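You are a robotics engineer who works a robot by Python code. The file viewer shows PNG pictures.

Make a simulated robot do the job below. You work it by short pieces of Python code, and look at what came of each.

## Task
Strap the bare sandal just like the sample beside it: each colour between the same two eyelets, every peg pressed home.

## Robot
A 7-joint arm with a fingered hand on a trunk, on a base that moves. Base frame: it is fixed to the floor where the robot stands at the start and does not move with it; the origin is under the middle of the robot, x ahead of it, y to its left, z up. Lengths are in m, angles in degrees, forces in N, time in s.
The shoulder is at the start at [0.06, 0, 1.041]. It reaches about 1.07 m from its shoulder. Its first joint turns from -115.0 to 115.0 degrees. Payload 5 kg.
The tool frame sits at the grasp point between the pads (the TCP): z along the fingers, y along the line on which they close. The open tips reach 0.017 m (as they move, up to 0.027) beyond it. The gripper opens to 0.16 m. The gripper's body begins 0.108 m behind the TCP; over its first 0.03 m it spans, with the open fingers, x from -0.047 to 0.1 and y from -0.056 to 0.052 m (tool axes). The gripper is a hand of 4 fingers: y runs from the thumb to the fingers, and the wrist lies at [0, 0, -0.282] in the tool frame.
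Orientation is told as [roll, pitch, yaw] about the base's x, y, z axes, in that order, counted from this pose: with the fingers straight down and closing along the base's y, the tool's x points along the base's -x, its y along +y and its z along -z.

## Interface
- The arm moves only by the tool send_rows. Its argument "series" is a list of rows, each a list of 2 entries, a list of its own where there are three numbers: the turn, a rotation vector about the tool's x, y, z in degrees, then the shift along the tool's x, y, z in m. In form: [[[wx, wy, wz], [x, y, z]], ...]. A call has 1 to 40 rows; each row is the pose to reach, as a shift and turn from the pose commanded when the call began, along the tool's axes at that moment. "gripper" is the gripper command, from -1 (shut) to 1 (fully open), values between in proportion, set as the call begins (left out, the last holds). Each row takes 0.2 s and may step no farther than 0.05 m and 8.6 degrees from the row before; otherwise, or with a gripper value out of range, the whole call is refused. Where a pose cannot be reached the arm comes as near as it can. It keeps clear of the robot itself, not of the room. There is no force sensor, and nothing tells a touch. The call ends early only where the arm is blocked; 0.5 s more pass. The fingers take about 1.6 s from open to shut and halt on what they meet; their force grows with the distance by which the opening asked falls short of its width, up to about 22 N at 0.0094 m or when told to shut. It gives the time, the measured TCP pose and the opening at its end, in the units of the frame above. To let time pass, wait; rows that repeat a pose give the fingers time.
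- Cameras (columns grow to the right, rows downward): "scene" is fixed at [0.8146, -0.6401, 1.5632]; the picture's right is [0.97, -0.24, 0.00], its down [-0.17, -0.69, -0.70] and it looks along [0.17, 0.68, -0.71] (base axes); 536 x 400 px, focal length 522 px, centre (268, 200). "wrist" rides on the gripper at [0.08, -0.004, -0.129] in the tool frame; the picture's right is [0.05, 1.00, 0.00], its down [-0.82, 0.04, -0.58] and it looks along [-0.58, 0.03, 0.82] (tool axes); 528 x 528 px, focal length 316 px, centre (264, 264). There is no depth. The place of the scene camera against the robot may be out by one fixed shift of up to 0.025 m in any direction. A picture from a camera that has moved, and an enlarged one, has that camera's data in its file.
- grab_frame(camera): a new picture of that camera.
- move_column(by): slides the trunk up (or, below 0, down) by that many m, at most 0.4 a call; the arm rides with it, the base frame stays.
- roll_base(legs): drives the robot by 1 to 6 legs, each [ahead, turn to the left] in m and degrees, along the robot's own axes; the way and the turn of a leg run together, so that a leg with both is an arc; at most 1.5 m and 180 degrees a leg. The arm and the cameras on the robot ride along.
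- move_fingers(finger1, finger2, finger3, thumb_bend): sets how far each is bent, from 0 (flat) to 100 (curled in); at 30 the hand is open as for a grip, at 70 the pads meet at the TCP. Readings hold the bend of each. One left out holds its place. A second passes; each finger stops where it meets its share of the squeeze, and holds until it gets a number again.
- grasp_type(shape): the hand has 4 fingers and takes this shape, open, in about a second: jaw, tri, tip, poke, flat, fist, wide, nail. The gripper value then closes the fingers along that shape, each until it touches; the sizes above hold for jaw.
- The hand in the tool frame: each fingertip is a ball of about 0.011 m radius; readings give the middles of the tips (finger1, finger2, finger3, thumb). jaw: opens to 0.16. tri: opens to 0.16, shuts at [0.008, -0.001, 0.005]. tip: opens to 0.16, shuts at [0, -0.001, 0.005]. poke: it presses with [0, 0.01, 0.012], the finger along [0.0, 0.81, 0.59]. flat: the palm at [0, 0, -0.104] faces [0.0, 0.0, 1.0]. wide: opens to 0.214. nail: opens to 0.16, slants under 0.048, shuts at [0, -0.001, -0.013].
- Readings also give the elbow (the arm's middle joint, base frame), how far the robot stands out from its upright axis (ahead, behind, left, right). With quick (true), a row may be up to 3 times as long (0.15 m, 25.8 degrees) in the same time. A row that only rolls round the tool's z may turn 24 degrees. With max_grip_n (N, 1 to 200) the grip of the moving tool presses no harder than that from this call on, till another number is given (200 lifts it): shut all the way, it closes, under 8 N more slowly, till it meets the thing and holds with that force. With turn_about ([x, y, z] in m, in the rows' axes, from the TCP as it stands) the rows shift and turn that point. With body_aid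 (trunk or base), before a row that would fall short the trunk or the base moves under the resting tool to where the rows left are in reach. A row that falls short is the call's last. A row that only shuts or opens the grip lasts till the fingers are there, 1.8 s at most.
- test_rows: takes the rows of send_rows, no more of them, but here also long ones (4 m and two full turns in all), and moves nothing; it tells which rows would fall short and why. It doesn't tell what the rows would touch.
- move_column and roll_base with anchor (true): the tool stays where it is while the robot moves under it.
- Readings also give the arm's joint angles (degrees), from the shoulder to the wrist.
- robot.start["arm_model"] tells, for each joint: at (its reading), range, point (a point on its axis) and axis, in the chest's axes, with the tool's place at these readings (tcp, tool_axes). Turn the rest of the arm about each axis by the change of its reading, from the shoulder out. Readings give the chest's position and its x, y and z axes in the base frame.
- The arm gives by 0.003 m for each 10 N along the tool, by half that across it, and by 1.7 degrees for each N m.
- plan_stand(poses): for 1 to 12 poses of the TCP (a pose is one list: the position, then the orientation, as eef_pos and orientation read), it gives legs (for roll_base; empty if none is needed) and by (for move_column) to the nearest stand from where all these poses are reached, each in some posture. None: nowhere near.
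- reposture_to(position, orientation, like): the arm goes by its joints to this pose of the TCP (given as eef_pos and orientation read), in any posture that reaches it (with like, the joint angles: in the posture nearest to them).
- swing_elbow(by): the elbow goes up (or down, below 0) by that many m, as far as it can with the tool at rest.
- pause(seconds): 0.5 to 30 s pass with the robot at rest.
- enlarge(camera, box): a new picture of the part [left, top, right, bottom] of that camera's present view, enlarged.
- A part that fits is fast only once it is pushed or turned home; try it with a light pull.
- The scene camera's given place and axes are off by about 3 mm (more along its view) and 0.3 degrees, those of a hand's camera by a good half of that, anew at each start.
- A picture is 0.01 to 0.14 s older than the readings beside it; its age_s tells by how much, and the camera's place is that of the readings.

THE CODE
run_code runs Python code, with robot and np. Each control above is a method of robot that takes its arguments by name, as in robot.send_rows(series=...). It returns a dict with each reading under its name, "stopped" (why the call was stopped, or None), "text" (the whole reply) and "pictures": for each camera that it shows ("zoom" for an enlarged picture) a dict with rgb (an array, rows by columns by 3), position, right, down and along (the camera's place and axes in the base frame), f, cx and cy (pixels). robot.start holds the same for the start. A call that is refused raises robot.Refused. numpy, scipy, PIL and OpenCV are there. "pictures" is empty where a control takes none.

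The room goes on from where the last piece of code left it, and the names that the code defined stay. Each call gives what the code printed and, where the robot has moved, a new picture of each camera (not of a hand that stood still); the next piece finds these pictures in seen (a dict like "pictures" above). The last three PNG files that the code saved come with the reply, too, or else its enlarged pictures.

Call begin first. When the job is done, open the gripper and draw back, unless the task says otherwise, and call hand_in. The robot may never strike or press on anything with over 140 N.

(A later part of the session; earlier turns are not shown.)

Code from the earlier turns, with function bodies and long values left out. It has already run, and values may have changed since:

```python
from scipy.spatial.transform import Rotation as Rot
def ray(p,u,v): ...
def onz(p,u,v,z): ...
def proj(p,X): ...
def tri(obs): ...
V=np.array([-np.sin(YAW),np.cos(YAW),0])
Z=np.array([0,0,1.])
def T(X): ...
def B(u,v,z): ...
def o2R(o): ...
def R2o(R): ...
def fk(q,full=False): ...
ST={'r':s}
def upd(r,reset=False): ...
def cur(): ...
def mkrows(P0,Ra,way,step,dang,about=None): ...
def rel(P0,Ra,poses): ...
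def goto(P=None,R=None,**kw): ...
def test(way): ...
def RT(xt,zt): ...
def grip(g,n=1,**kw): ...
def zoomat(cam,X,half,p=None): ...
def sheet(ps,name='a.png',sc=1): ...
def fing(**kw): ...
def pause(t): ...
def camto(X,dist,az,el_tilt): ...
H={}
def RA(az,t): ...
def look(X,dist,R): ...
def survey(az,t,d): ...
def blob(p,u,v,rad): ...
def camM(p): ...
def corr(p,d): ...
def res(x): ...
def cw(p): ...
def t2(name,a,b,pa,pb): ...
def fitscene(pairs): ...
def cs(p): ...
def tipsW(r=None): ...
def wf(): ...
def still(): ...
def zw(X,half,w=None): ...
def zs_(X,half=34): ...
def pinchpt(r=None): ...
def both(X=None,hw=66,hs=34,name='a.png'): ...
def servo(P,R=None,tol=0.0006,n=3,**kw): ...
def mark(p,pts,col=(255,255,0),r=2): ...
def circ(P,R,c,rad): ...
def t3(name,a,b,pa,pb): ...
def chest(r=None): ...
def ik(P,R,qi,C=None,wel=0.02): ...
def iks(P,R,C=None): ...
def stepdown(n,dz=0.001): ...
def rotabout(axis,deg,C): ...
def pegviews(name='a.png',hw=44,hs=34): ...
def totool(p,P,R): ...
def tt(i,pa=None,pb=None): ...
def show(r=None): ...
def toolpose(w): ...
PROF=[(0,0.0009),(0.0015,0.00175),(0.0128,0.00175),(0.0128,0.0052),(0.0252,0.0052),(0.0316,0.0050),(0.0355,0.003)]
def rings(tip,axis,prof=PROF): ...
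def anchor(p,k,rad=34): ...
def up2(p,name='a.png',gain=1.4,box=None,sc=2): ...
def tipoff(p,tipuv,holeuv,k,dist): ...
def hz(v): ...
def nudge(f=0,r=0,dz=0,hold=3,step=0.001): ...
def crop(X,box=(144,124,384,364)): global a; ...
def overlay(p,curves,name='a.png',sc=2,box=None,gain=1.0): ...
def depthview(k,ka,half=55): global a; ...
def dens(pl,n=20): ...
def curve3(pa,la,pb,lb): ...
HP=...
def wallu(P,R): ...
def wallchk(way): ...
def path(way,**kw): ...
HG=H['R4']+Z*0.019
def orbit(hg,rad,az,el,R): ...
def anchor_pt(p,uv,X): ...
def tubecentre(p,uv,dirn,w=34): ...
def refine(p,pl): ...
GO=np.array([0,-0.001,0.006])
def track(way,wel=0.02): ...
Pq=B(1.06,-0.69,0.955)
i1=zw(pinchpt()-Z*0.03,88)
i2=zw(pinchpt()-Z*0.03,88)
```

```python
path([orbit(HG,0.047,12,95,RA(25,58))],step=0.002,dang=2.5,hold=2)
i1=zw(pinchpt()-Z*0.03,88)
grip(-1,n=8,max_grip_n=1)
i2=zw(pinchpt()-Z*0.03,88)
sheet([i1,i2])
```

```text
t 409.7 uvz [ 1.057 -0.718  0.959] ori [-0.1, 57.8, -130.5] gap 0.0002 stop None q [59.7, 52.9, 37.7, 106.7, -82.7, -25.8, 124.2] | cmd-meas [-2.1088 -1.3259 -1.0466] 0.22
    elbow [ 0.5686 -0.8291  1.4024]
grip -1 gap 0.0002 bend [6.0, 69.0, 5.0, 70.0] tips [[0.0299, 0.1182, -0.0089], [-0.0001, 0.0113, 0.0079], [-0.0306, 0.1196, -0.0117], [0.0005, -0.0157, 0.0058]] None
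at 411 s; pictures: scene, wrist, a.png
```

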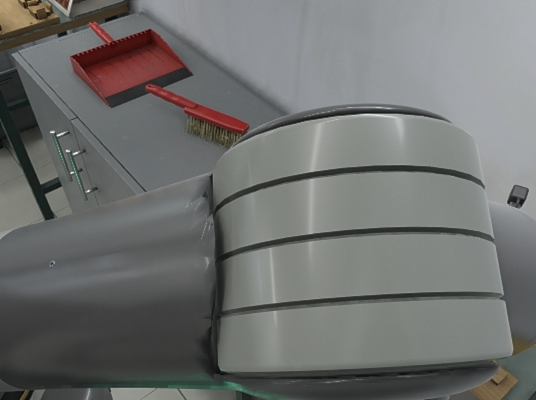

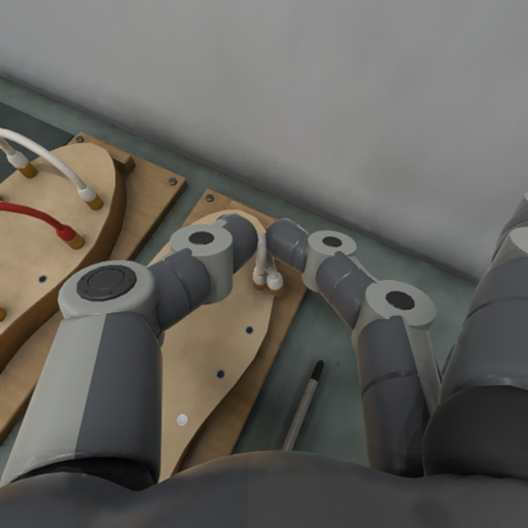

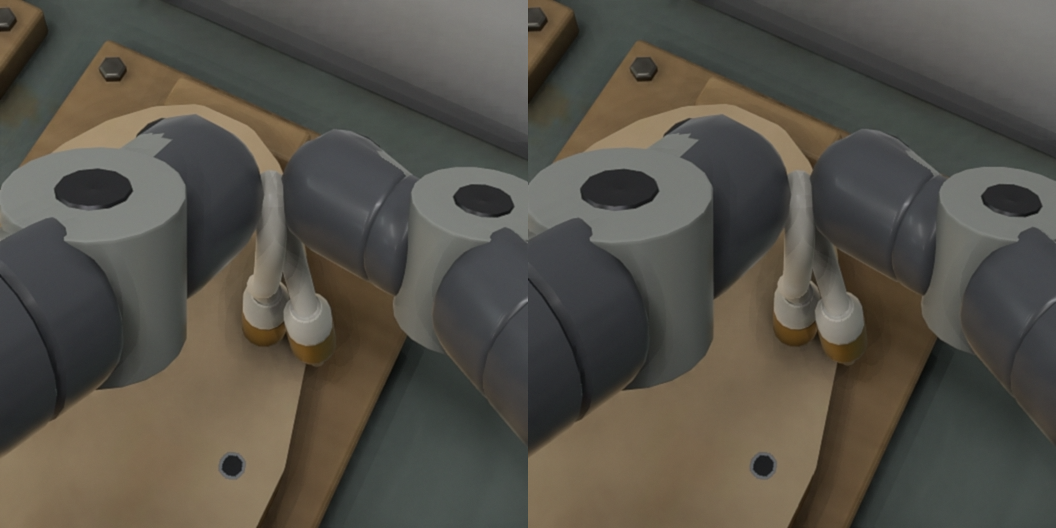

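```python
grip(-1,n=4,max_grip_n=12)
path([orbit(HG,0.047,12,95,RA(0,55)),orbit(HG,0.047,12,95,RA(-25,45))],step=0.002,dang=2.5,hold=2);print(ST['r']['fingertips'])
i1=zw(pinchpt()-Z*0.03,88)
path([orbit(HG,0.047,12,95,RA(-50,32))],step=0.002,dang=2.5,hold=2);print(ST['r']['fingertips'])
i2=zw(pinchpt()-Z*0.03,88)
sheet([i1,i2]);sheet([zs_(HG+Z*0.02,34)],'b.png',1.5)
```

```text
grip -1 gap 0.0002 bend [15.0, 70.0, 24.0, 70.0] tips [[0.0298, 0.1082, -0.0022], [-0.0002, 0.0107, 0.0073], [-0.0305, 0.0984, 0.0029], [0.0004, -0.014, 0.0053]] None
t 417.5 uvz [ 1.0554 -0.7129  0.96  ] ori [-0.2, 44.8, 179.6] gap 0.0002 stop None q [3.0, 36.6, -6.2, 113.2, 39.7, -18.0, 75.0] | cmd-meas [-0.5705 -2.5152 -0.9835] 0.34
    elbow [ 0.6467 -0.5799  1.4786]
[[0.0302, 0.0942, 0.0042], [0.0001, 0.0114, 0.0078], [-0.0303, 0.0943, 0.004], [0.0004, -0.014, 0.0053]]
t 420.5 uvz [ 1.0568 -0.7145  0.9588] ori [-0.2, 32.2, 154.7] gap 0.0002 stop None q [-38.3, 61.0, -62.7, 97.4, 46.8, 35.5, 89.6] | cmd-meas [-0.4682 -0.0022  1.0622] 0.4
    elbow [ 0.6786 -0.3749  1.3616]
[[0.0302, 0.0942, 0.0042], [0.0001, 0.0114, 0.0078], [-0.0303, 0.0943, 0.004], [0.0004, -0.014, 0.0053]]
at 421 s; pictures: scene, wrist, a.png, b.png
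```

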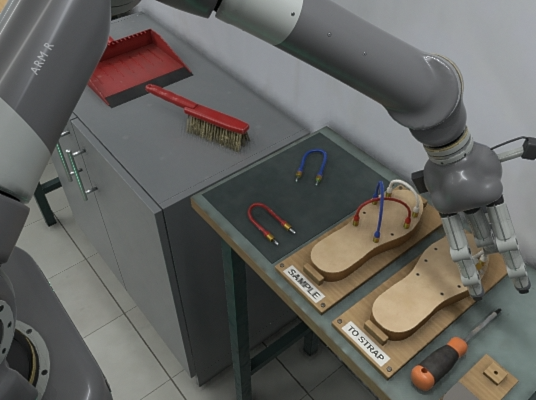

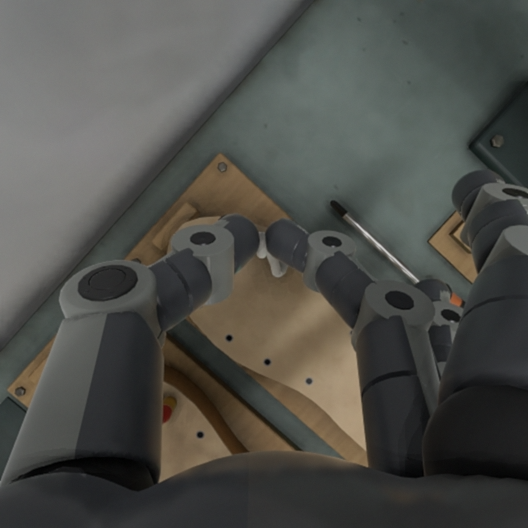

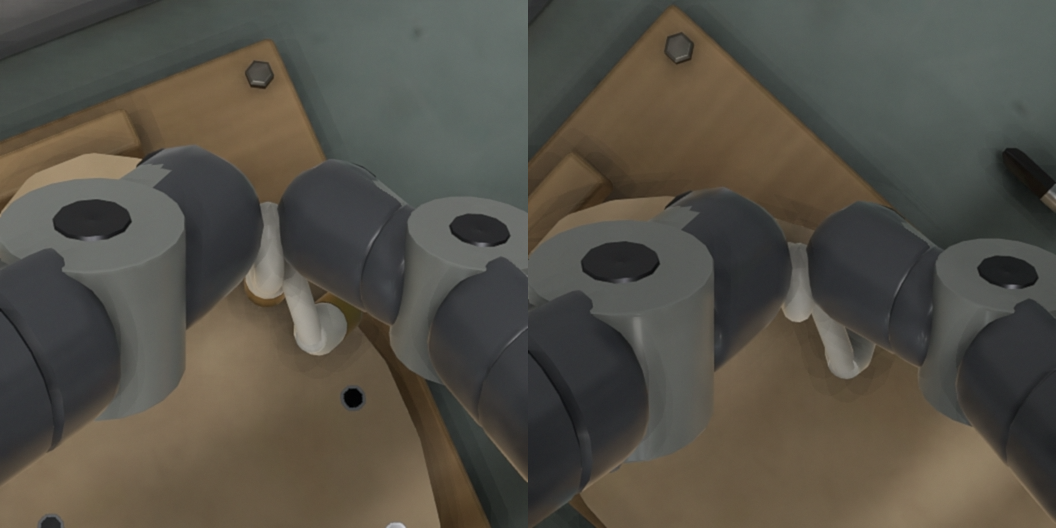

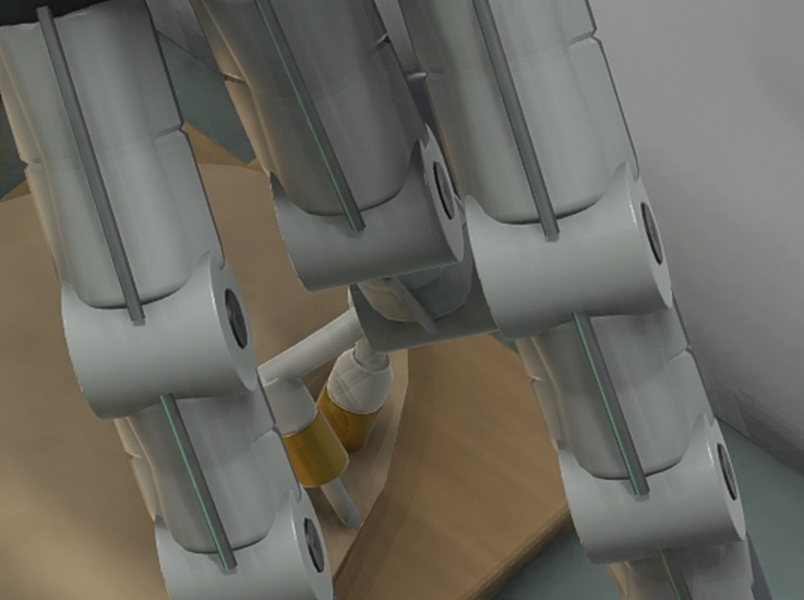

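```python
b=zs_(HG+Z*0.02,34)
P,R=cur()
X,e=tri([(i2,847-528,360),(b,283/1.5,378/1.5)]);print('hinge2',T(X),e*1000,'tool',R.T@(X-P)*1000,'from HG',T(X-HG)*1000)
print('tip on sole',T(onz(b,352/1.5,522/1.5,0.889)),np.linalg.norm(onz(b,352/1.5,522/1.5,0.889)-X))
print(iks(B(1.06,-0.695,0.955),RA(-75,10)),iks(B(1.06,-0.695,0.955),RA(-65,10)))
```

```text
hinge2 [ 1.0391 -0.7103  0.9192] [0.5462 0.5462] tool [-33.4319  10.9142  25.6919] from HG [-24.0262   5.092   11.2598]
tip on sole [ 1.048  -0.7294  0.889 ] 0.036822274205121436
[array([  7.5,  48.6,   0. ,  74.5, -28.5,  62.7, 147.1]), array([   0.5,   49.2,  -11.4,   74.5, -164. ,  -62. ,   -5.6]), array([ 22.7,  51.3,  25.6,  74.5, 164. , -68.3,  16. ])] [array([  7.8,  47.6,   0. ,  76.6, -26.8,  59.5, 137.7]), array([   0.6,   48.1,  -11.5,   76.6, -164. ,  -58.9,  -17.4]), array([ 22.9,  50. ,  24.6,  76.6, 164. , -64.7,   4.5])]
at 421 s; pictures: 594_zoom.png
```

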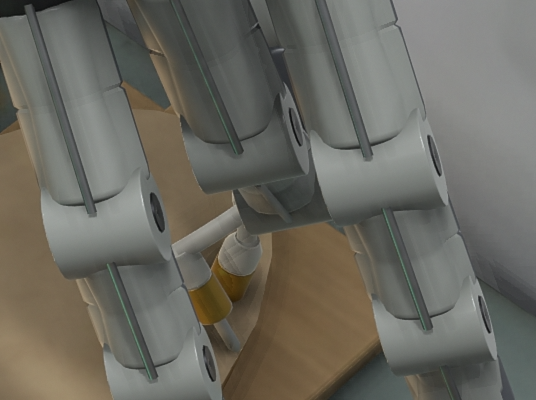

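```python
def at(X,R): return X-R@GO,R
path([at(B(1.057,-0.713,0.955),RA(-35,15)),at(B(1.058,-0.711,0.955),RA(8,10))],step=0.002,dang=2.5,hold=5);print(ST['r']['fingertips'])
a=zw(pinchpt()-Z*0.03,66);b=zs_(H['R3']+Z*0.03,34);sheet([a,b])
```

```text
t 427.2 uvz [ 1.0595 -0.7114  0.9611] ori [-0.2, 10.3, -147.7] gap 0.0002 stop None q [-9.7, 51.0, -38.2, 81.0, 26.2, 61.6, 25.1] | cmd-meas [-2.3686 -0.7231 -0.1912] 0.39
    elbow [ 0.7071 -0.5312  1.4089]
[[0.0302, 0.0942, 0.0042], [0.0001, 0.0114, 0.0078], [-0.0303, 0.0943, 0.004], [0.0004, -0.014, 0.0053]]
at 427 s; pictures: scene, wrist, a.png
```

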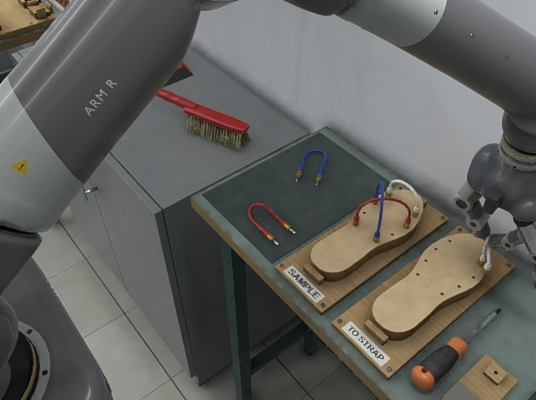

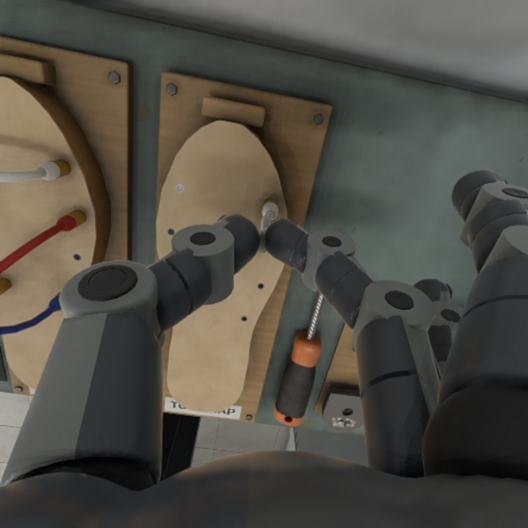

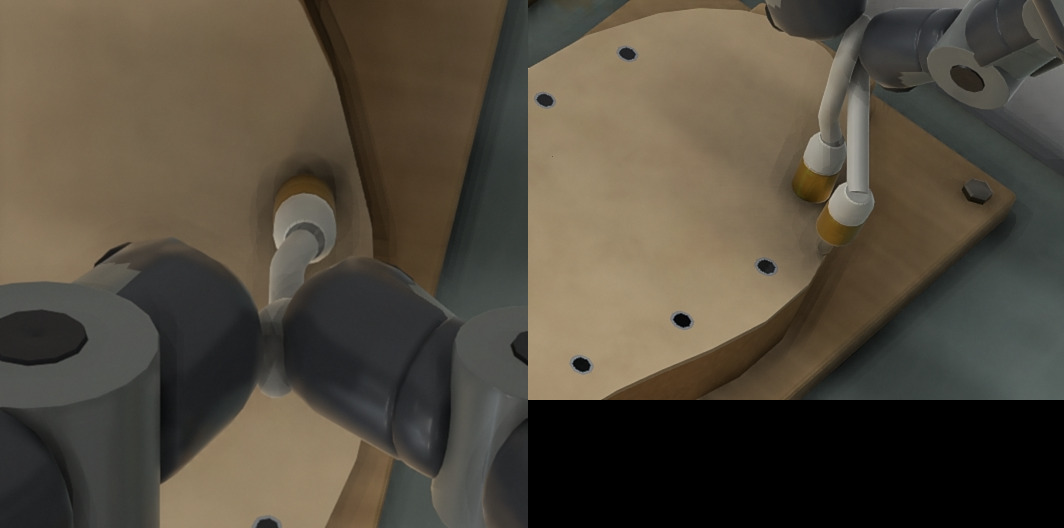

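```python
grip(-1,n=2,max_grip_n=6)
def sview(X,box=(134,60,402,330),sc=2,gain=1.2,curves=[]):
    global b
    b=zs_(X,34);return overlay(b,curves,name=None,box=box,sc=sc,gain=gain)
Xs3=H['R3']+Z*0.025
goto(ST['P']+B(-0.005,0.005,0.003),step=0.0015,hold=4);i1=sview(Xs3)
goto(ST['P']+B(-0.004,0.004,0.002),step=0.0015,hold=4);i2=sview(Xs3)
sheet([i1,i2])
```

```text
grip -1 gap 0.0002 bend [27.0, 69.0, 28.0, 70.0] tips [[0.0302, 0.0942, 0.0042], [0.0001, 0.0114, 0.0078], [-0.0303, 0.0943, 0.004], [-0.0005, -0.0152, 0.0044]] None
t 430.2 uvz [ 1.0538 -0.7058  0.9628] ori [-0.2, 10.3, -147.7] gap 0.0002 stop None q [-10.5, 50.1, -38.4, 82.4, 26.2, 61.0, 25.4] | cmd-meas [-1.6636 -1.2902  1.1088] 0.39
    elbow [ 0.7023 -0.5268  1.4141]
t 431.9 uvz [ 1.0502 -0.7021  0.9653] ori [-0.2, 10.2, -147.7] gap 0.0002 stop None q [-11.2, 49.2, -38.6, 83.7, 26.0, 60.6, 25.6] | cmd-meas [-2.0837 -1.0096  0.6088] 0.33
    elbow [ 0.6952 -0.5229  1.4175]
at 432 s; pictures: scene, wrist, a.png
```

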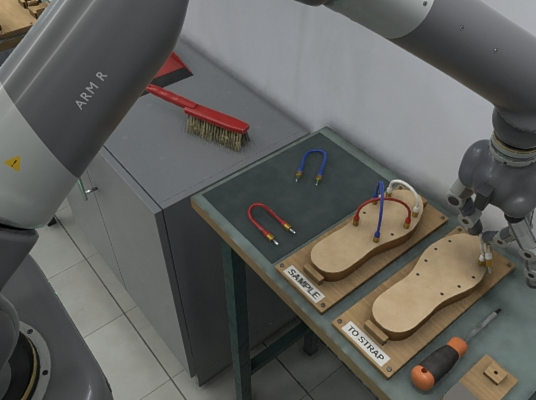

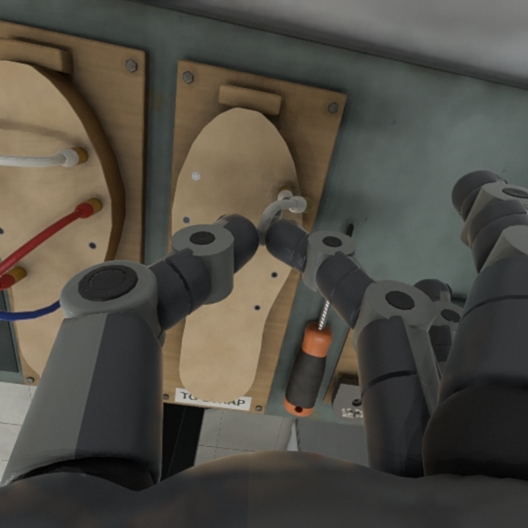

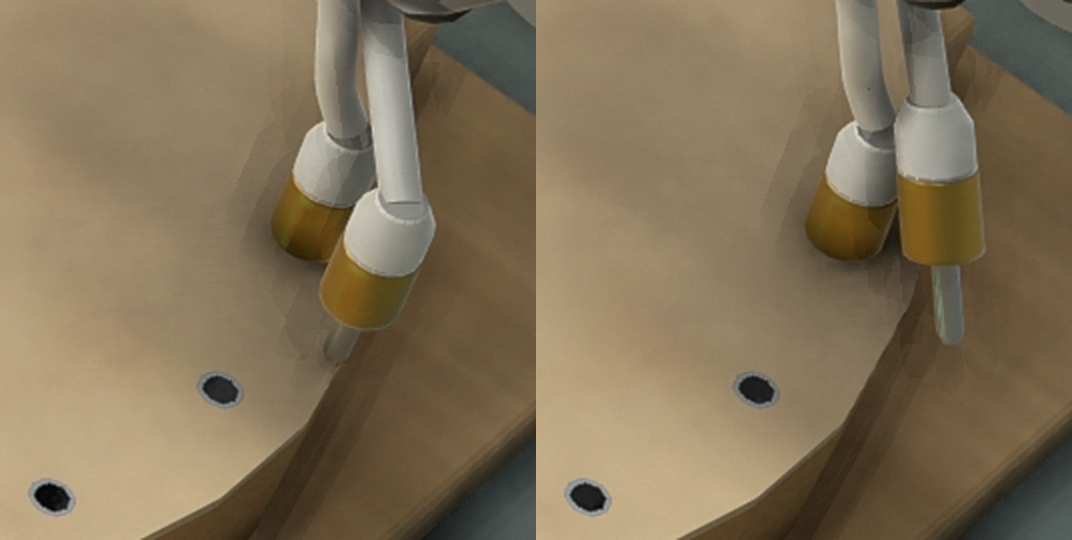

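```python
pause(2)
a=zw(HG+Z*0.02,66);b=zs_(HG+Z*0.02,34);sheet([a,b])
```

```text
pause: gap 0.0002 tip bend [27.0, 69.0, 28.0, 70.0] tips [[30.2, 94.2, 4.2], [0.1, 11.4, 7.8], [-30.3, 94.3, 4.0], [0.2, -14.7, 5.2]]
at 436 s; pictures: scene, wrist, a.png
```

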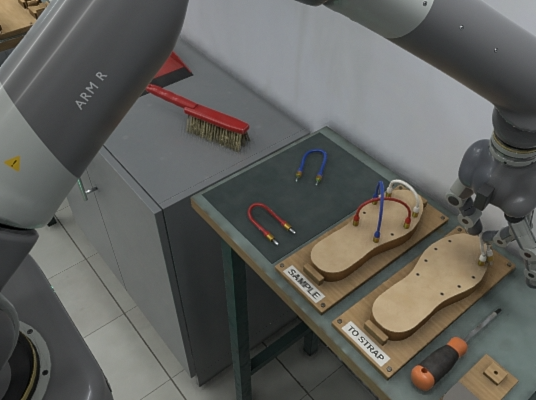

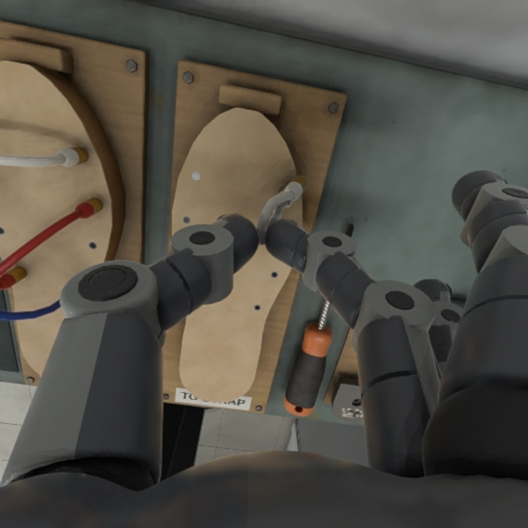

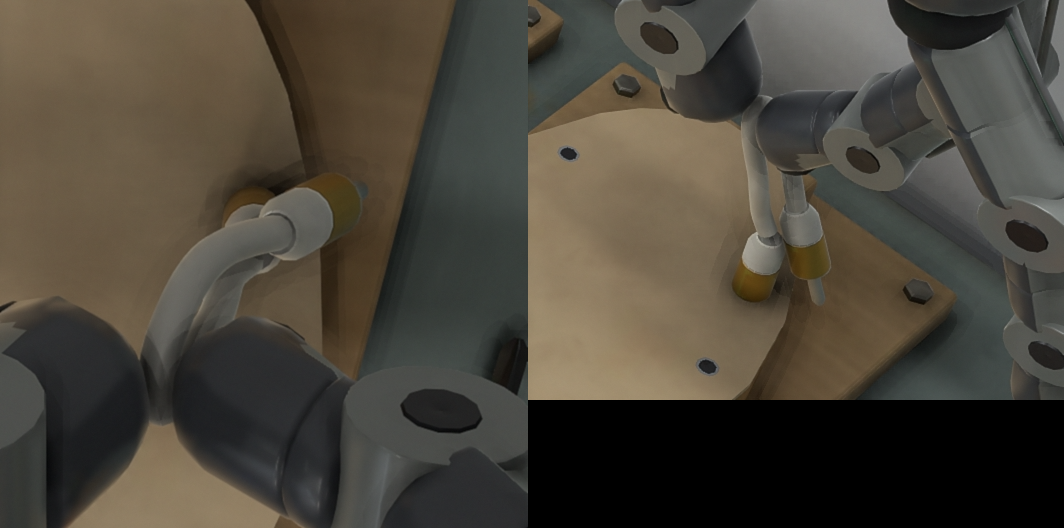

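```python
h2=t3('hinge2',a,b,(280,235),(796,209));tp=t3('tip',a,b,(364,189),(819,302));print(T(h2-HG)*1000,T(tp-HG)*1000,np.linalg.norm(h2-tp))
P,R=cur();print(R.T@(h2-P)*1000,T(pinchpt()-HG)*1000)
```

```text
hinge2 [ 1.066  -0.7167  0.922 ] [0.7392 0.7392]
tip [ 1.0698 -0.7321  0.8937] [1.4579 1.4579]
[ 2.8354 -1.2858 14.0038] [  6.6734 -16.7357 -14.2716] 0.032448889677078124
[ 5.7934 16.7824 45.2268] [-11.9564  15.1559  51.1823]
at 436 s; pictures: none, as the robot has not moved
```

```python
def wallu(P,R):
    ft=np.array(ST['r']['fingertips']);pts=[h for h in HP if h[1]<0.09]
    m=max(T(P+R@h)[0] for h in pts)
    return max(m,max(T(P+R@ft[i])[0]+0.014 for i in (0,2)))
grip(-1,n=3,max_grip_n=12)
path([orbit(HG,0.054,150,68,RA(15,35))],step=0.002,dang=2.5,hold=4);print(ST['r']['fingertips'])
i1=zw(HG+Z*0.02,88)
path([orbit(HG,0.054,150,65,RA(50,35))],step=0.002,dang=2.5,hold=4);print(ST['r']['fingertips'])
i2=zw(HG+Z*0.02,88);sheet([i1,i2])
```

```text
grip -1 gap 0.0002 bend [27.0, 69.0, 27.0, 70.0] tips [[0.0302, 0.0942, 0.0042], [0.0001, 0.0114, 0.0078], [-0.0295, 0.0953, 0.0045], [0.0002, -0.0147, 0.0052]] None
t 440.1 uvz [ 1.0439 -0.7079  0.9633] ori [0.1, 34.9, -140.3] gap 0.0002 stop None q [9.3, 37.0, -14.2, 105.5, 68.5, 32.1, -19.2] | cmd-meas [-1.381   0.7968 -0.3644] 0.19
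    elbow [ 0.6419 -0.6143  1.4722]
[[0.0302, 0.0942, 0.0042], [0.0001, 0.0114, 0.0078], [-0.0295, 0.0953, 0.0045], [0.0002, -0.0147, 0.0052]]
t 443.8 uvz [ 1.043  -0.7069  0.9615] ori [0.0, 34.9, -105.1] gap 0.0002 stop None q [19.0, 45.7, -10.0, 87.8, 38.6, 61.6, -39.9] | cmd-meas [-1.0729 -0.4144  0.3083] 0.41
    elbow [ 0.6711 -0.6633  1.431 ]
[[0.0302, 0.0942, 0.0042], [0.0001, 0.0114, 0.0078], [-0.0295, 0.0953, 0.0045], [0.0006, -0.0145, 0.0048]]
at 444 s; pictures: scene, wrist, a.png
```

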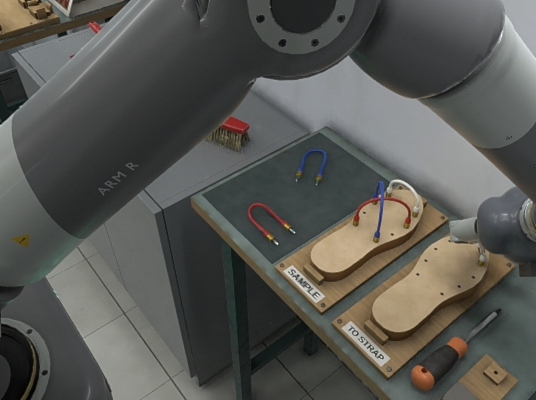

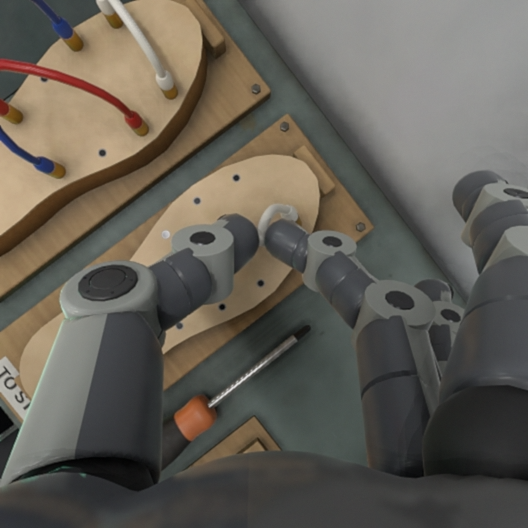

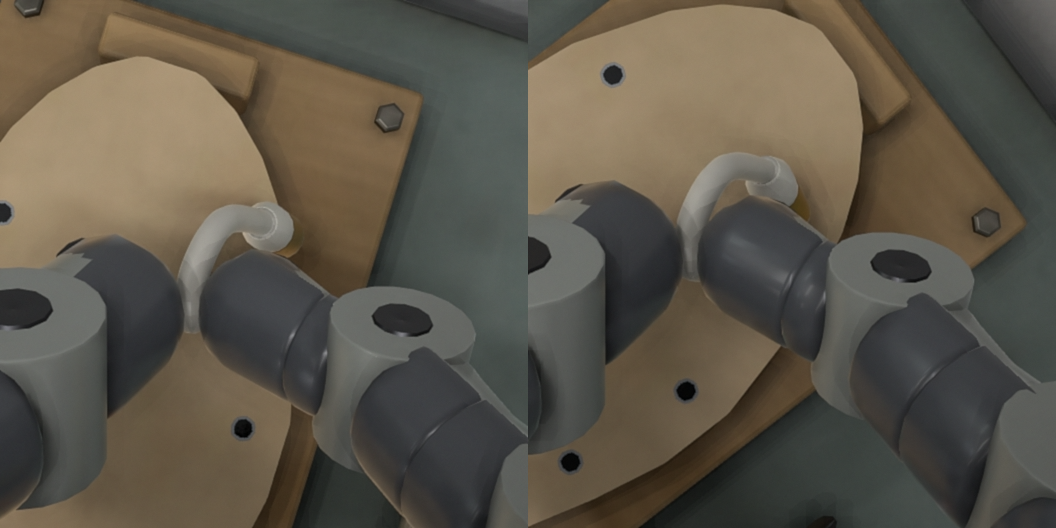

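```python
path([orbit(HG,0.054,150,63,RA(85,35)),orbit(HG,0.054,140,62,RA(120,35))],step=0.002,dang=2.5,hold=4);print(ST['r']['fingertips'])
a=zw(B(1.055,-0.68,0.92),66);b=zs_(B(1.055,-0.68,0.925),34);sheet([a,b])
```

```text
Traceback (most recent call last):
  File "code93", line 2, in <module>
    path([orbit(HG,0.054,150,63,RA(85,35)),orbit(HG,0.054,140,62,RA(120,35))],step=0.002,dang=2.5,hold=4);print(ST['r']['fingertips'])
    ~~~~^^^^^^^^^^^^^^^^^^^^^^^^^^^^^^^^^^^^^^^^^^^^^^^^^^^^^^^^^^^^^^^^^^^^^^^^^^^^^^^^^^^^^^^^^^^^^^^^^
  File "code67", line 12, in path
    if m>1.166 and m>wallu(ST['P'],ST['R'])+0.0005: raise Exception('wall %.4f'%m)
                                                    ^^^^^^^^^^^^^^^^^^^^^^^^^^^^^^
Exception: wall 1.1705
at 444 s; pictures: none, as the robot has not moved
```

```python
def lean(R,deg): return Rot.from_rotvec(V*np.radians(-deg)).as_matrix()@R
print(T(lean(RA(90,0),10)[:,2]))
path([orbit(HG,0.054,150,63,lean(RA(85,35),3)),orbit(HG,0.054,140,62,lean(RA(115,35),8))],step=0.002,dang=2.5,hold=4);print(ST['r']['fingertips'])
a=zw(B(1.055,-0.68,0.92),66);b=zs_(B(1.055,-0.68,0.925),34);sheet([a,b])
```

```text
[ 0.1736  0.     -0.9848]
t 450.4 uvz [ 1.0462 -0.7019  0.9597] ori [8.4, 31.5, -35.6] gap 0.0002 stop None q [22.4, 67.3, 0.1, 43.4, -9.7, 109.3, -89.8] | cmd-meas [-0.8951  0.0577  1.1275] 0.35
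    elbow [ 0.7278 -0.7014  1.3049]
[[0.0302, 0.0942, 0.0042], [0.0001, 0.0114, 0.0078], [-0.0295, 0.0953, 0.0045], [0.0006, -0.0145, 0.0048]]
at 450 s; pictures: scene, wrist, a.png
```

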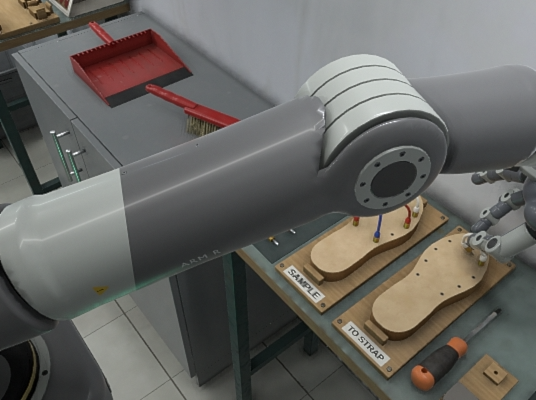

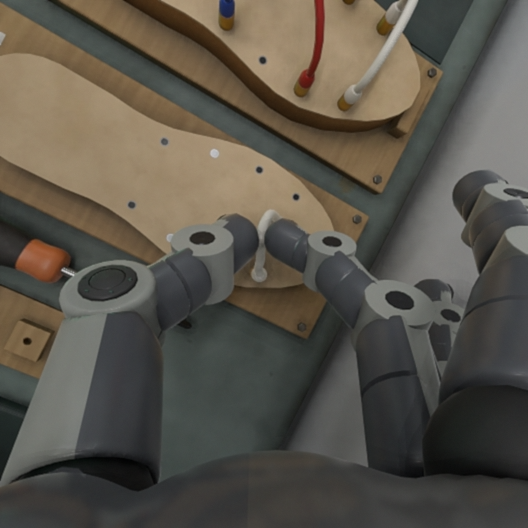

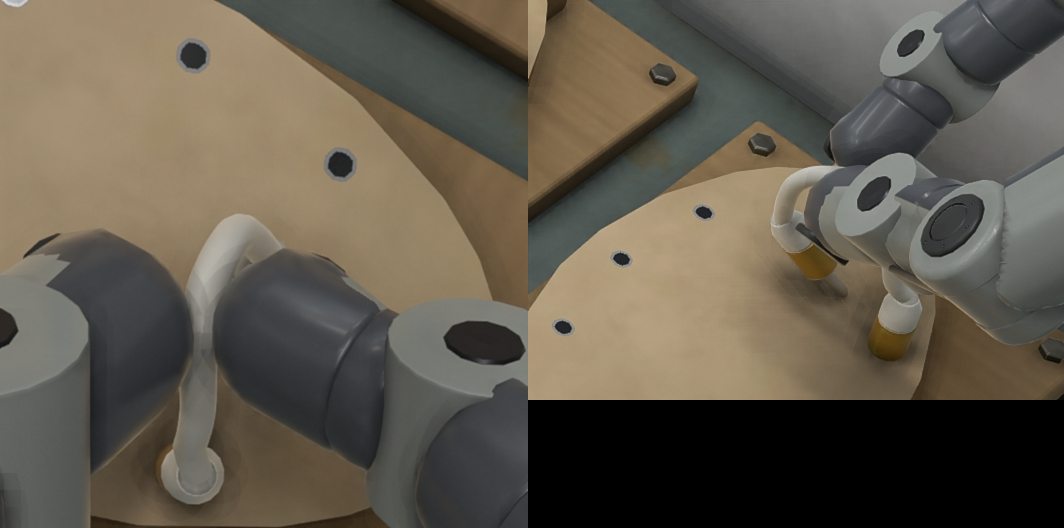

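```python
print(iks(B(1.045,-0.695,0.955),lean(RA(105,60),8)))
path([orbit(HG,0.054,130,58,lean(RA(108,55),8))],step=0.002,dang=2.5,hold=6);print(ST['r']['fingertips'])
a=zw(B(1.06,-0.675,0.92),66);b=zs_(B(1.06,-0.675,0.925),34);sheet([a,b])
```

```text
[]
t 452.4 uvz [ 1.0474 -0.6983  0.9588] ori [11.2, 45.7, -37.0] gap 0.0002 stop None q [25.7, 84.3, 0.8, 15.2, -18.5, 141.3, -100.6] | cmd-meas [-0.7258  0.4812 -1.301 ] 6.37
    elbow [ 0.7383 -0.7284  1.1787]
[[0.0302, 0.0942, 0.0042], [0.0001, 0.0114, 0.0078], [-0.0295, 0.0953, 0.0045], [0.0006, -0.0145, 0.0048]]
at 452 s; pictures: scene, wrist, a.png
```

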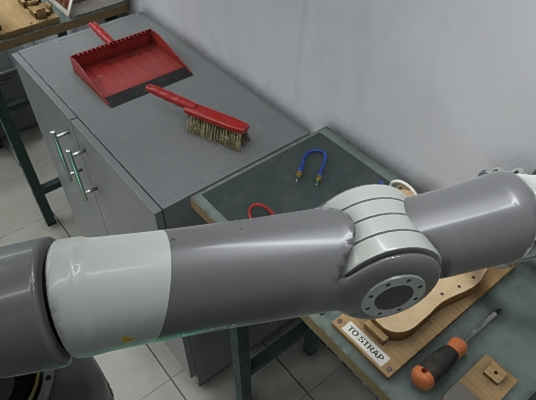

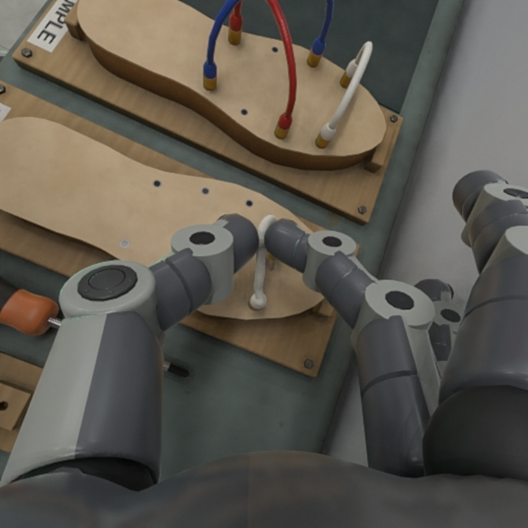

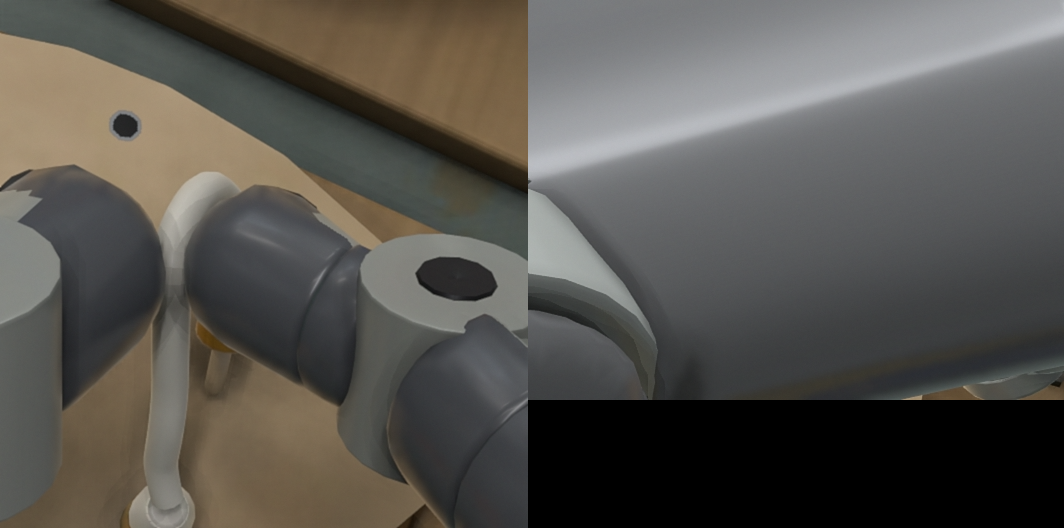

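```python
show(ST['r']) if True else None
```

```text
t 452.4 uvz [ 1.0474 -0.6983  0.9588] ori [11.2, 45.7, -37.0] gap 0.0002 stop None q [25.7, 84.3, 0.8, 15.2, -18.5, 141.3, -100.6] | cmd-meas [-0.7258  0.4812 -1.301 ] 6.37
    elbow [ 0.7383 -0.7284  1.1787]
at 452 s; pictures: none, as the robot has not moved
```

```python
w=wf();s=robot.grab_frame(camera='scene')['pictures']['scene']
sheet([w,s],'b.png')
a,b=both(B(1.05,-0.69,0.92),100,50,'a.png')
print(robot.start['arm_model'])
```

```text
{'at': [39.57, 11.03, -0.85, 97.92, -24.09, 84.26, -154.81], 'range': [[-112.0, 112.0], [-18.0, 155.0], [-147.0, 147.0], [2.0, 147.0], [-164.0, 164.0], [-164.0, 164.0], [-172.0, 172.0]], 'point': [[0.06, 0.0, -0.0999], [0.06, 0.0, 0.0001], [0.0771, -0.0141, 0.114], [0.1466, -0.0723, 0.3722], [0.2469, -0.1577, 0.3688], [0.4393, -0.3218, 0.282], [0.4394, -0.3217, 0.212]], 'axis': [[0.0, 0.0, -1.0], [0.637, 0.7709, 0.0], [0.1475, -0.1219, 0.9815], [0.6482, 0.7615, -0.0028], [0.7196, -0.6137, -0.3248], [0.7843, 0.3687, -0.499], [0.0012, 0.0007, -1.0]], 'slides': [False, False, False, False, False, False, False], 'tcp': [0.4396, -0.3216, 0.0002], 'tool_axes': [[-1.0, 0.0002, -0.0012], [0.0002, 1.0, 0.0007], [0.0012, 0.0007, -1.0]]}
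at 452 s; pictures: b.png, a.png
```

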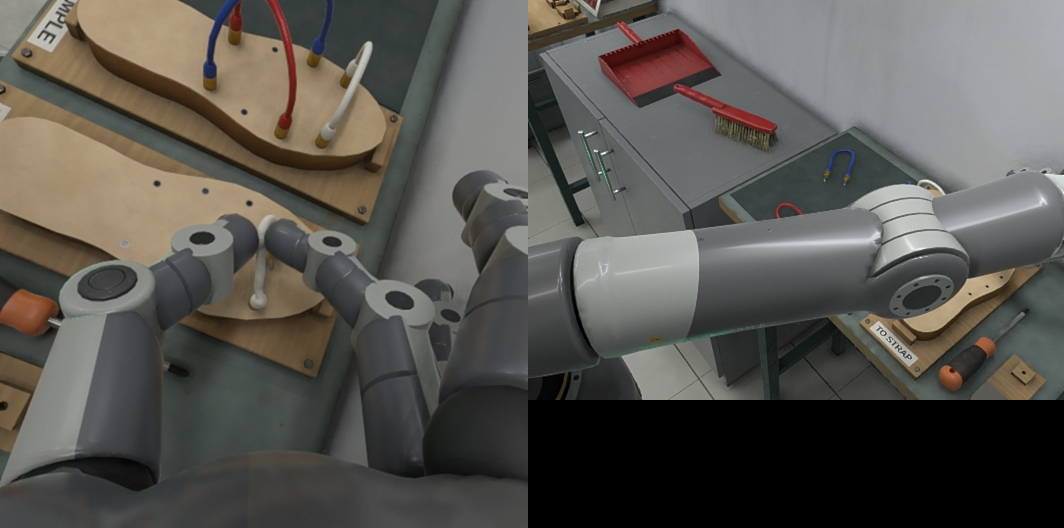

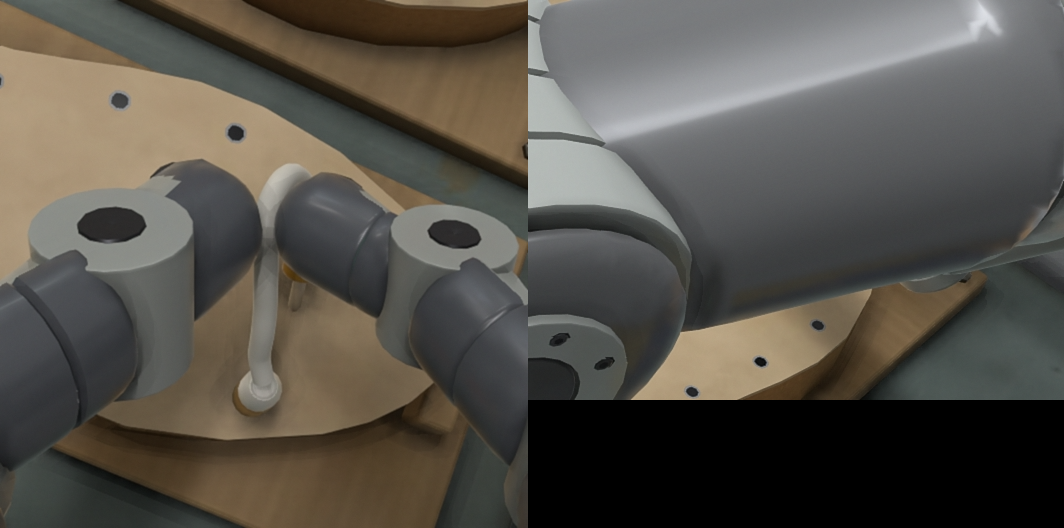

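```python
upd(ST['r'],True)
r=ST['r'];print(r['fingertips'],r['bend'],r['finger_gap']);print({k:v for k,v in r.items() if k not in('text','pictures')})
X=pinchpt();print(T(X),GO)
Xn=B(1.052,-0.697,0.955)
way=[at(Xn,RA(108,35)),at(Xn,RA(108,10))]
track(way);test(way)
```

```text
[[0.0302, 0.0942, 0.0042], [0.0001, 0.0114, 0.0078], [-0.0295, 0.0953, 0.0045], [0.0006, -0.0145, 0.0048]] [27.0, 69.0, 27.0, 70.0] 0.0002
{'stopped': None, 'time': 452.4, 'eef_pos': [1.2427, -0.2011, 0.9588], 'orientation': [11.2, 45.7, -37.0], 'finger_gap': 0.0002, 'shape': 'tip', 'bend': [27.0, 69.0, 27.0, 70.0], 'fingertips': [[0.0302, 0.0942, 0.0042], [0.0001, 0.0114, 0.0078], [-0.0295, 0.0953, 0.0045], [0.0006, -0.0145, 0.0048]], 'joint angles': [25.7, 84.3, 0.8, 15.2, -18.5, 141.3, -100.6], 'elbow': [0.9739, -0.3566, 1.1787], 'out of reach, approached as far as the arm can': 'row 8 (row 8: the arm is stretched; short by 0.001 m and 4.0 degrees)', "joints allow a turn about the tool's z of": [280.0, -70.0], 'trunk travel left (down, up)': [-0.799, 0.191], 'robot x, y, heading': [0.5284, -0.3738, 24.4], 'stands out': [0.835, 0.302, 0.345, 0.408], 'chest position': [0.5302, -0.3749, 1.1791], 'chest axes': [[0.9105, 0.4136, -0.0007], [-0.4136, 0.9105, 0.0004], [0.0008, 0.0, 1.0]]}
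[ 1.0448 -0.6942  0.9545] [ 0.    -0.001  0.006]
41.0 113.0 [ 23.9  77.8   0.   25.2 -15.4 129.8 -91.6] 0.0
35.0 108.0 [ 22.1  74.4   0.   29.3 -16.7 123.7 -84.3] 0.0
27.0 108.0 [ 20.   65.2   0.   44.1 -13.2 106.7 -75.9] 0.0
18.0 108.0 [ 17.7  58.8   0.   54.2 -12.9  93.6 -68.3] 0.0
10.0 108.0 [ 15.   53.7   0.   62.4 -14.8  82.5 -60.2] 0.0
every row is in reach
fingertips at the last pose, as now bent (base frame): [[1.295, -0.112, 0.963], [1.253, -0.189, 0.954], [1.335, -0.155, 0.952], [1.234, -0.207, 0.956]]
at 452 s; pictures: scene, wrist
```

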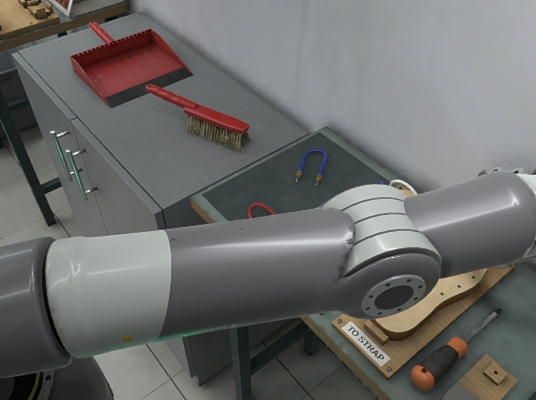

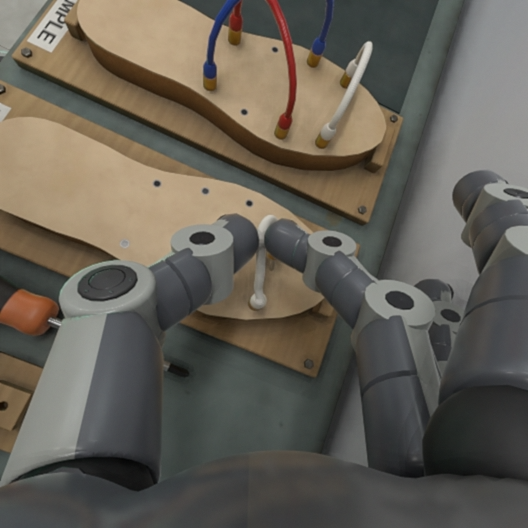

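```python
fing(finger1=38,finger3=38)
Xn=B(1.050,-0.695,0.954)
path([at(Xn,RA(108,35)),at(Xn,RA(108,10))],dang=4,hold=2)
a,b=both(B(1.055,-0.685,0.92),100,40,'a.png')
```

```text
{'finger1': 38, 'finger3': 38} -> gap 0.0913 fingers bend [32.0, 69.0, 31.0, 70.0] tips [[29.7, 87.0, 6.5], [0.1, 11.4, 7.8], [-30.2, 88.5, 5.9], [0.6, -14.5, 4.8]] None
t 456.7 uvz [ 1.0501 -0.6935  0.9611] ori [0.1, 10.1, -47.8] gap 0.0795 stop None q [10.2, 53.5, -8.9, 63.5, -7.1, 82.9, -64.1] | cmd-meas [ 1.1232 -2.1468 -1.1912] 0.35
    elbow [ 0.7101 -0.6261  1.381 ]
at 457 s; pictures: scene, wrist, a.png
```

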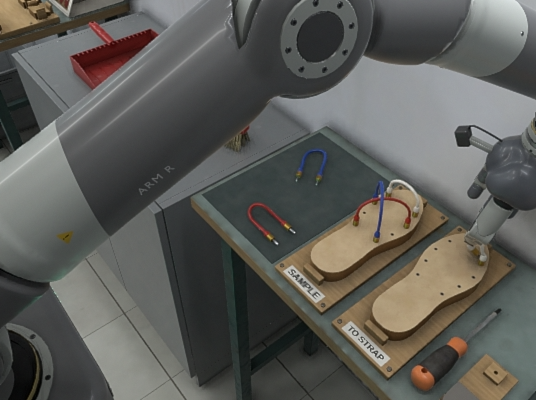

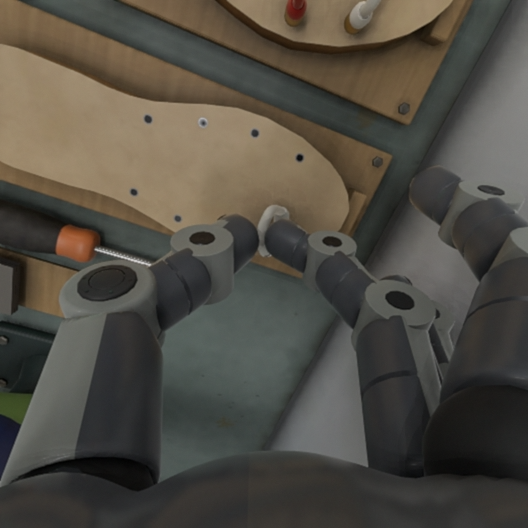

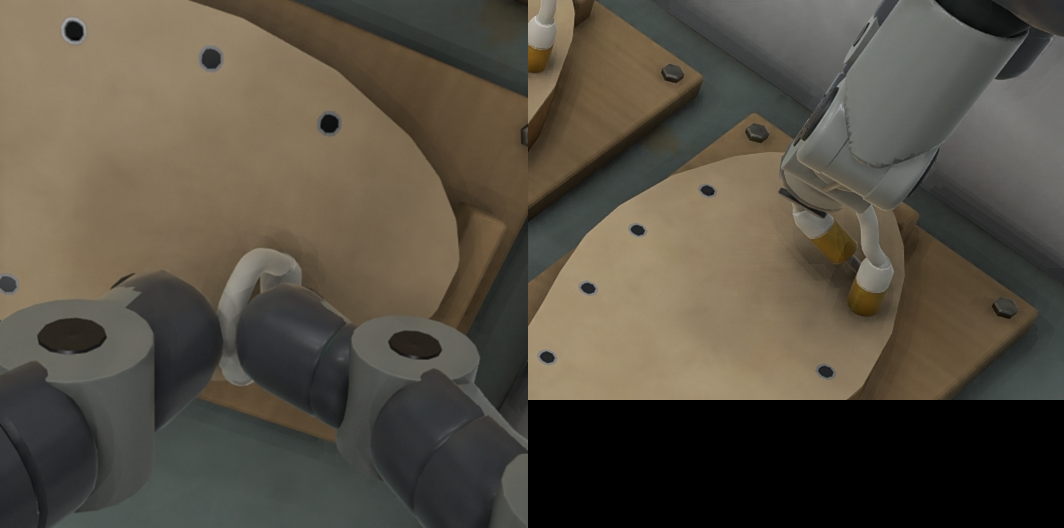

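```python
def sep():
    t=np.array(ST['r']['fingertips']);return round(np.linalg.norm(t[1]-t[3])*1000,1)
print(T(HG),sep())
path([orbit(HG,0.052,108,60,RA(108,10))],step=0.003,hold=2)
grip(-1,3,max_grip_n=1.5);print(sep())
for rad in (0.055,0.058,0.061):
    path([orbit(HG,rad,108,60,RA(108,10))],step=0.001,hold=2,quiet=True)
    print(rad,np.linalg.norm(pinchpt()-HG).round(4),sep(),ST['r']['fingertips'][1::2])
a,b=both(B(1.055,-0.685,0.93),100,40,'a.png')
```

```text
[ 1.0631 -0.7154  0.908 ] 26.1
t 457.8 uvz [ 1.0572 -0.6919  0.9603] ori [0.0, 10.3, -47.7] gap 0.0795 stop None q [10.0, 54.4, -8.9, 61.9, -7.4, 83.7, -63.9] | cmd-meas [-0.8076  0.5338 -1.4051] 0.36
    elbow [ 0.7188 -0.6237  1.3728]
grip -1 gap 0.0003 bend [11.0, 69.0, 24.0, 70.0] tips [[0.0302, 0.1142, -0.0056], [0.0001, 0.0114, 0.0078], [-0.0301, 0.0976, 0.0039], [0.0006, -0.0145, 0.0048]] None
26.1
0.055 0.0538 26.1 [[0.0001, 0.0114, 0.0078], [0.0006, -0.0145, 0.0048]]
0.058 0.0566 26.1 [[0.0001, 0.0114, 0.0078], [0.0006, -0.0145, 0.0048]]
0.061 0.0619 19.8 [[-0.0003, 0.0068, 0.0065], [-0.0005, -0.0129, 0.0049]]
at 462 s; pictures: scene, wrist, a.png
```

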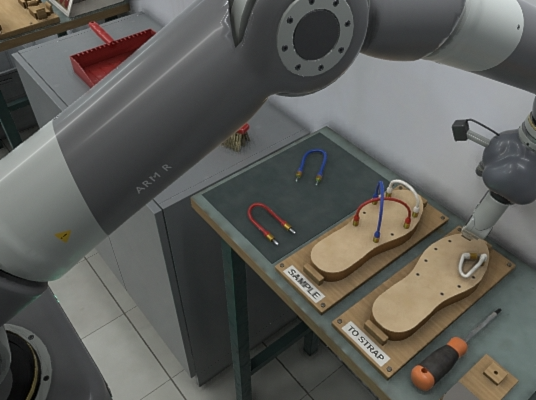

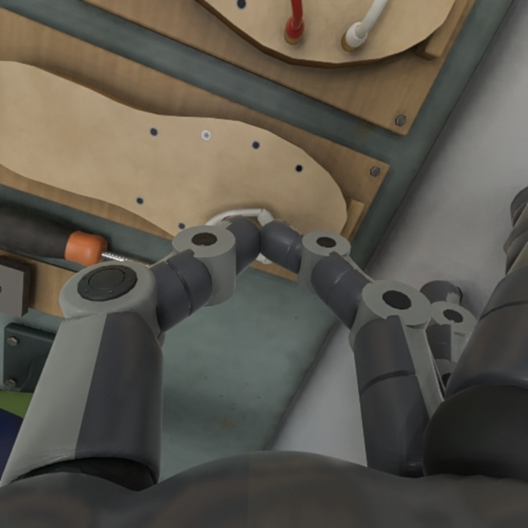

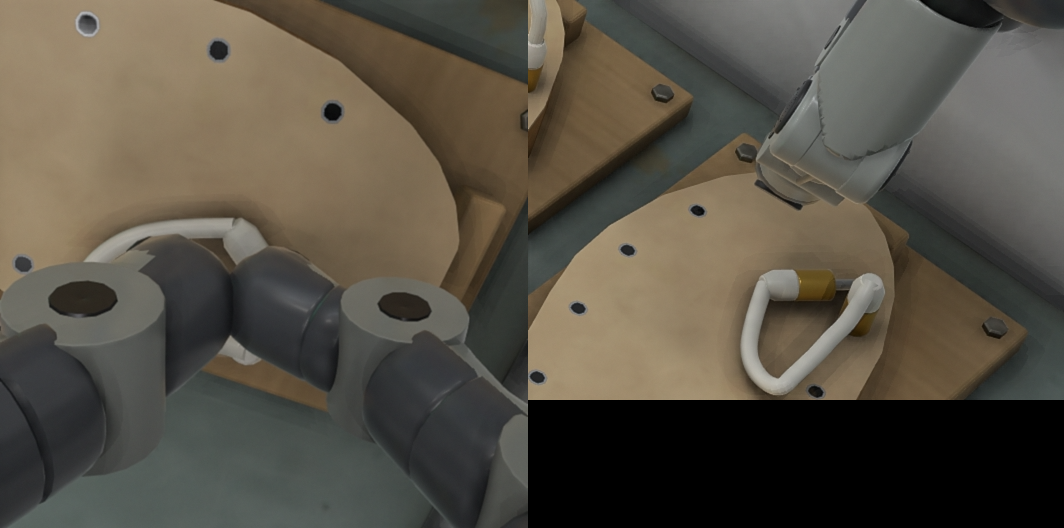

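```python
path([(B(1.03,-0.735,0.99),RA(108,5))],hold=2)
a,b=both(B(1.04,-0.70,0.895),60,30,'a.png')
print(PROF)
```

```text
t 463.3 uvz [ 1.0287 -0.7328  0.9912] ori [-0.1, 5.2, -47.7] gap 0.0003 stop None q [10.5, 47.7, -10.9, 69.3, -9.1, 79.3, -64.2] | cmd-meas [ 1.2573 -2.2077 -1.2   ] 0.29
    elbow [ 0.6952 -0.6241  1.4127]
[(0, 0.0009), (0.0015, 0.00175), (0.0128, 0.00175), (0.0128, 0.0052), (0.0252, 0.0052), (0.0316, 0.005), (0.0355, 0.003)]
at 463 s; pictures: scene, wrist, a.png
```

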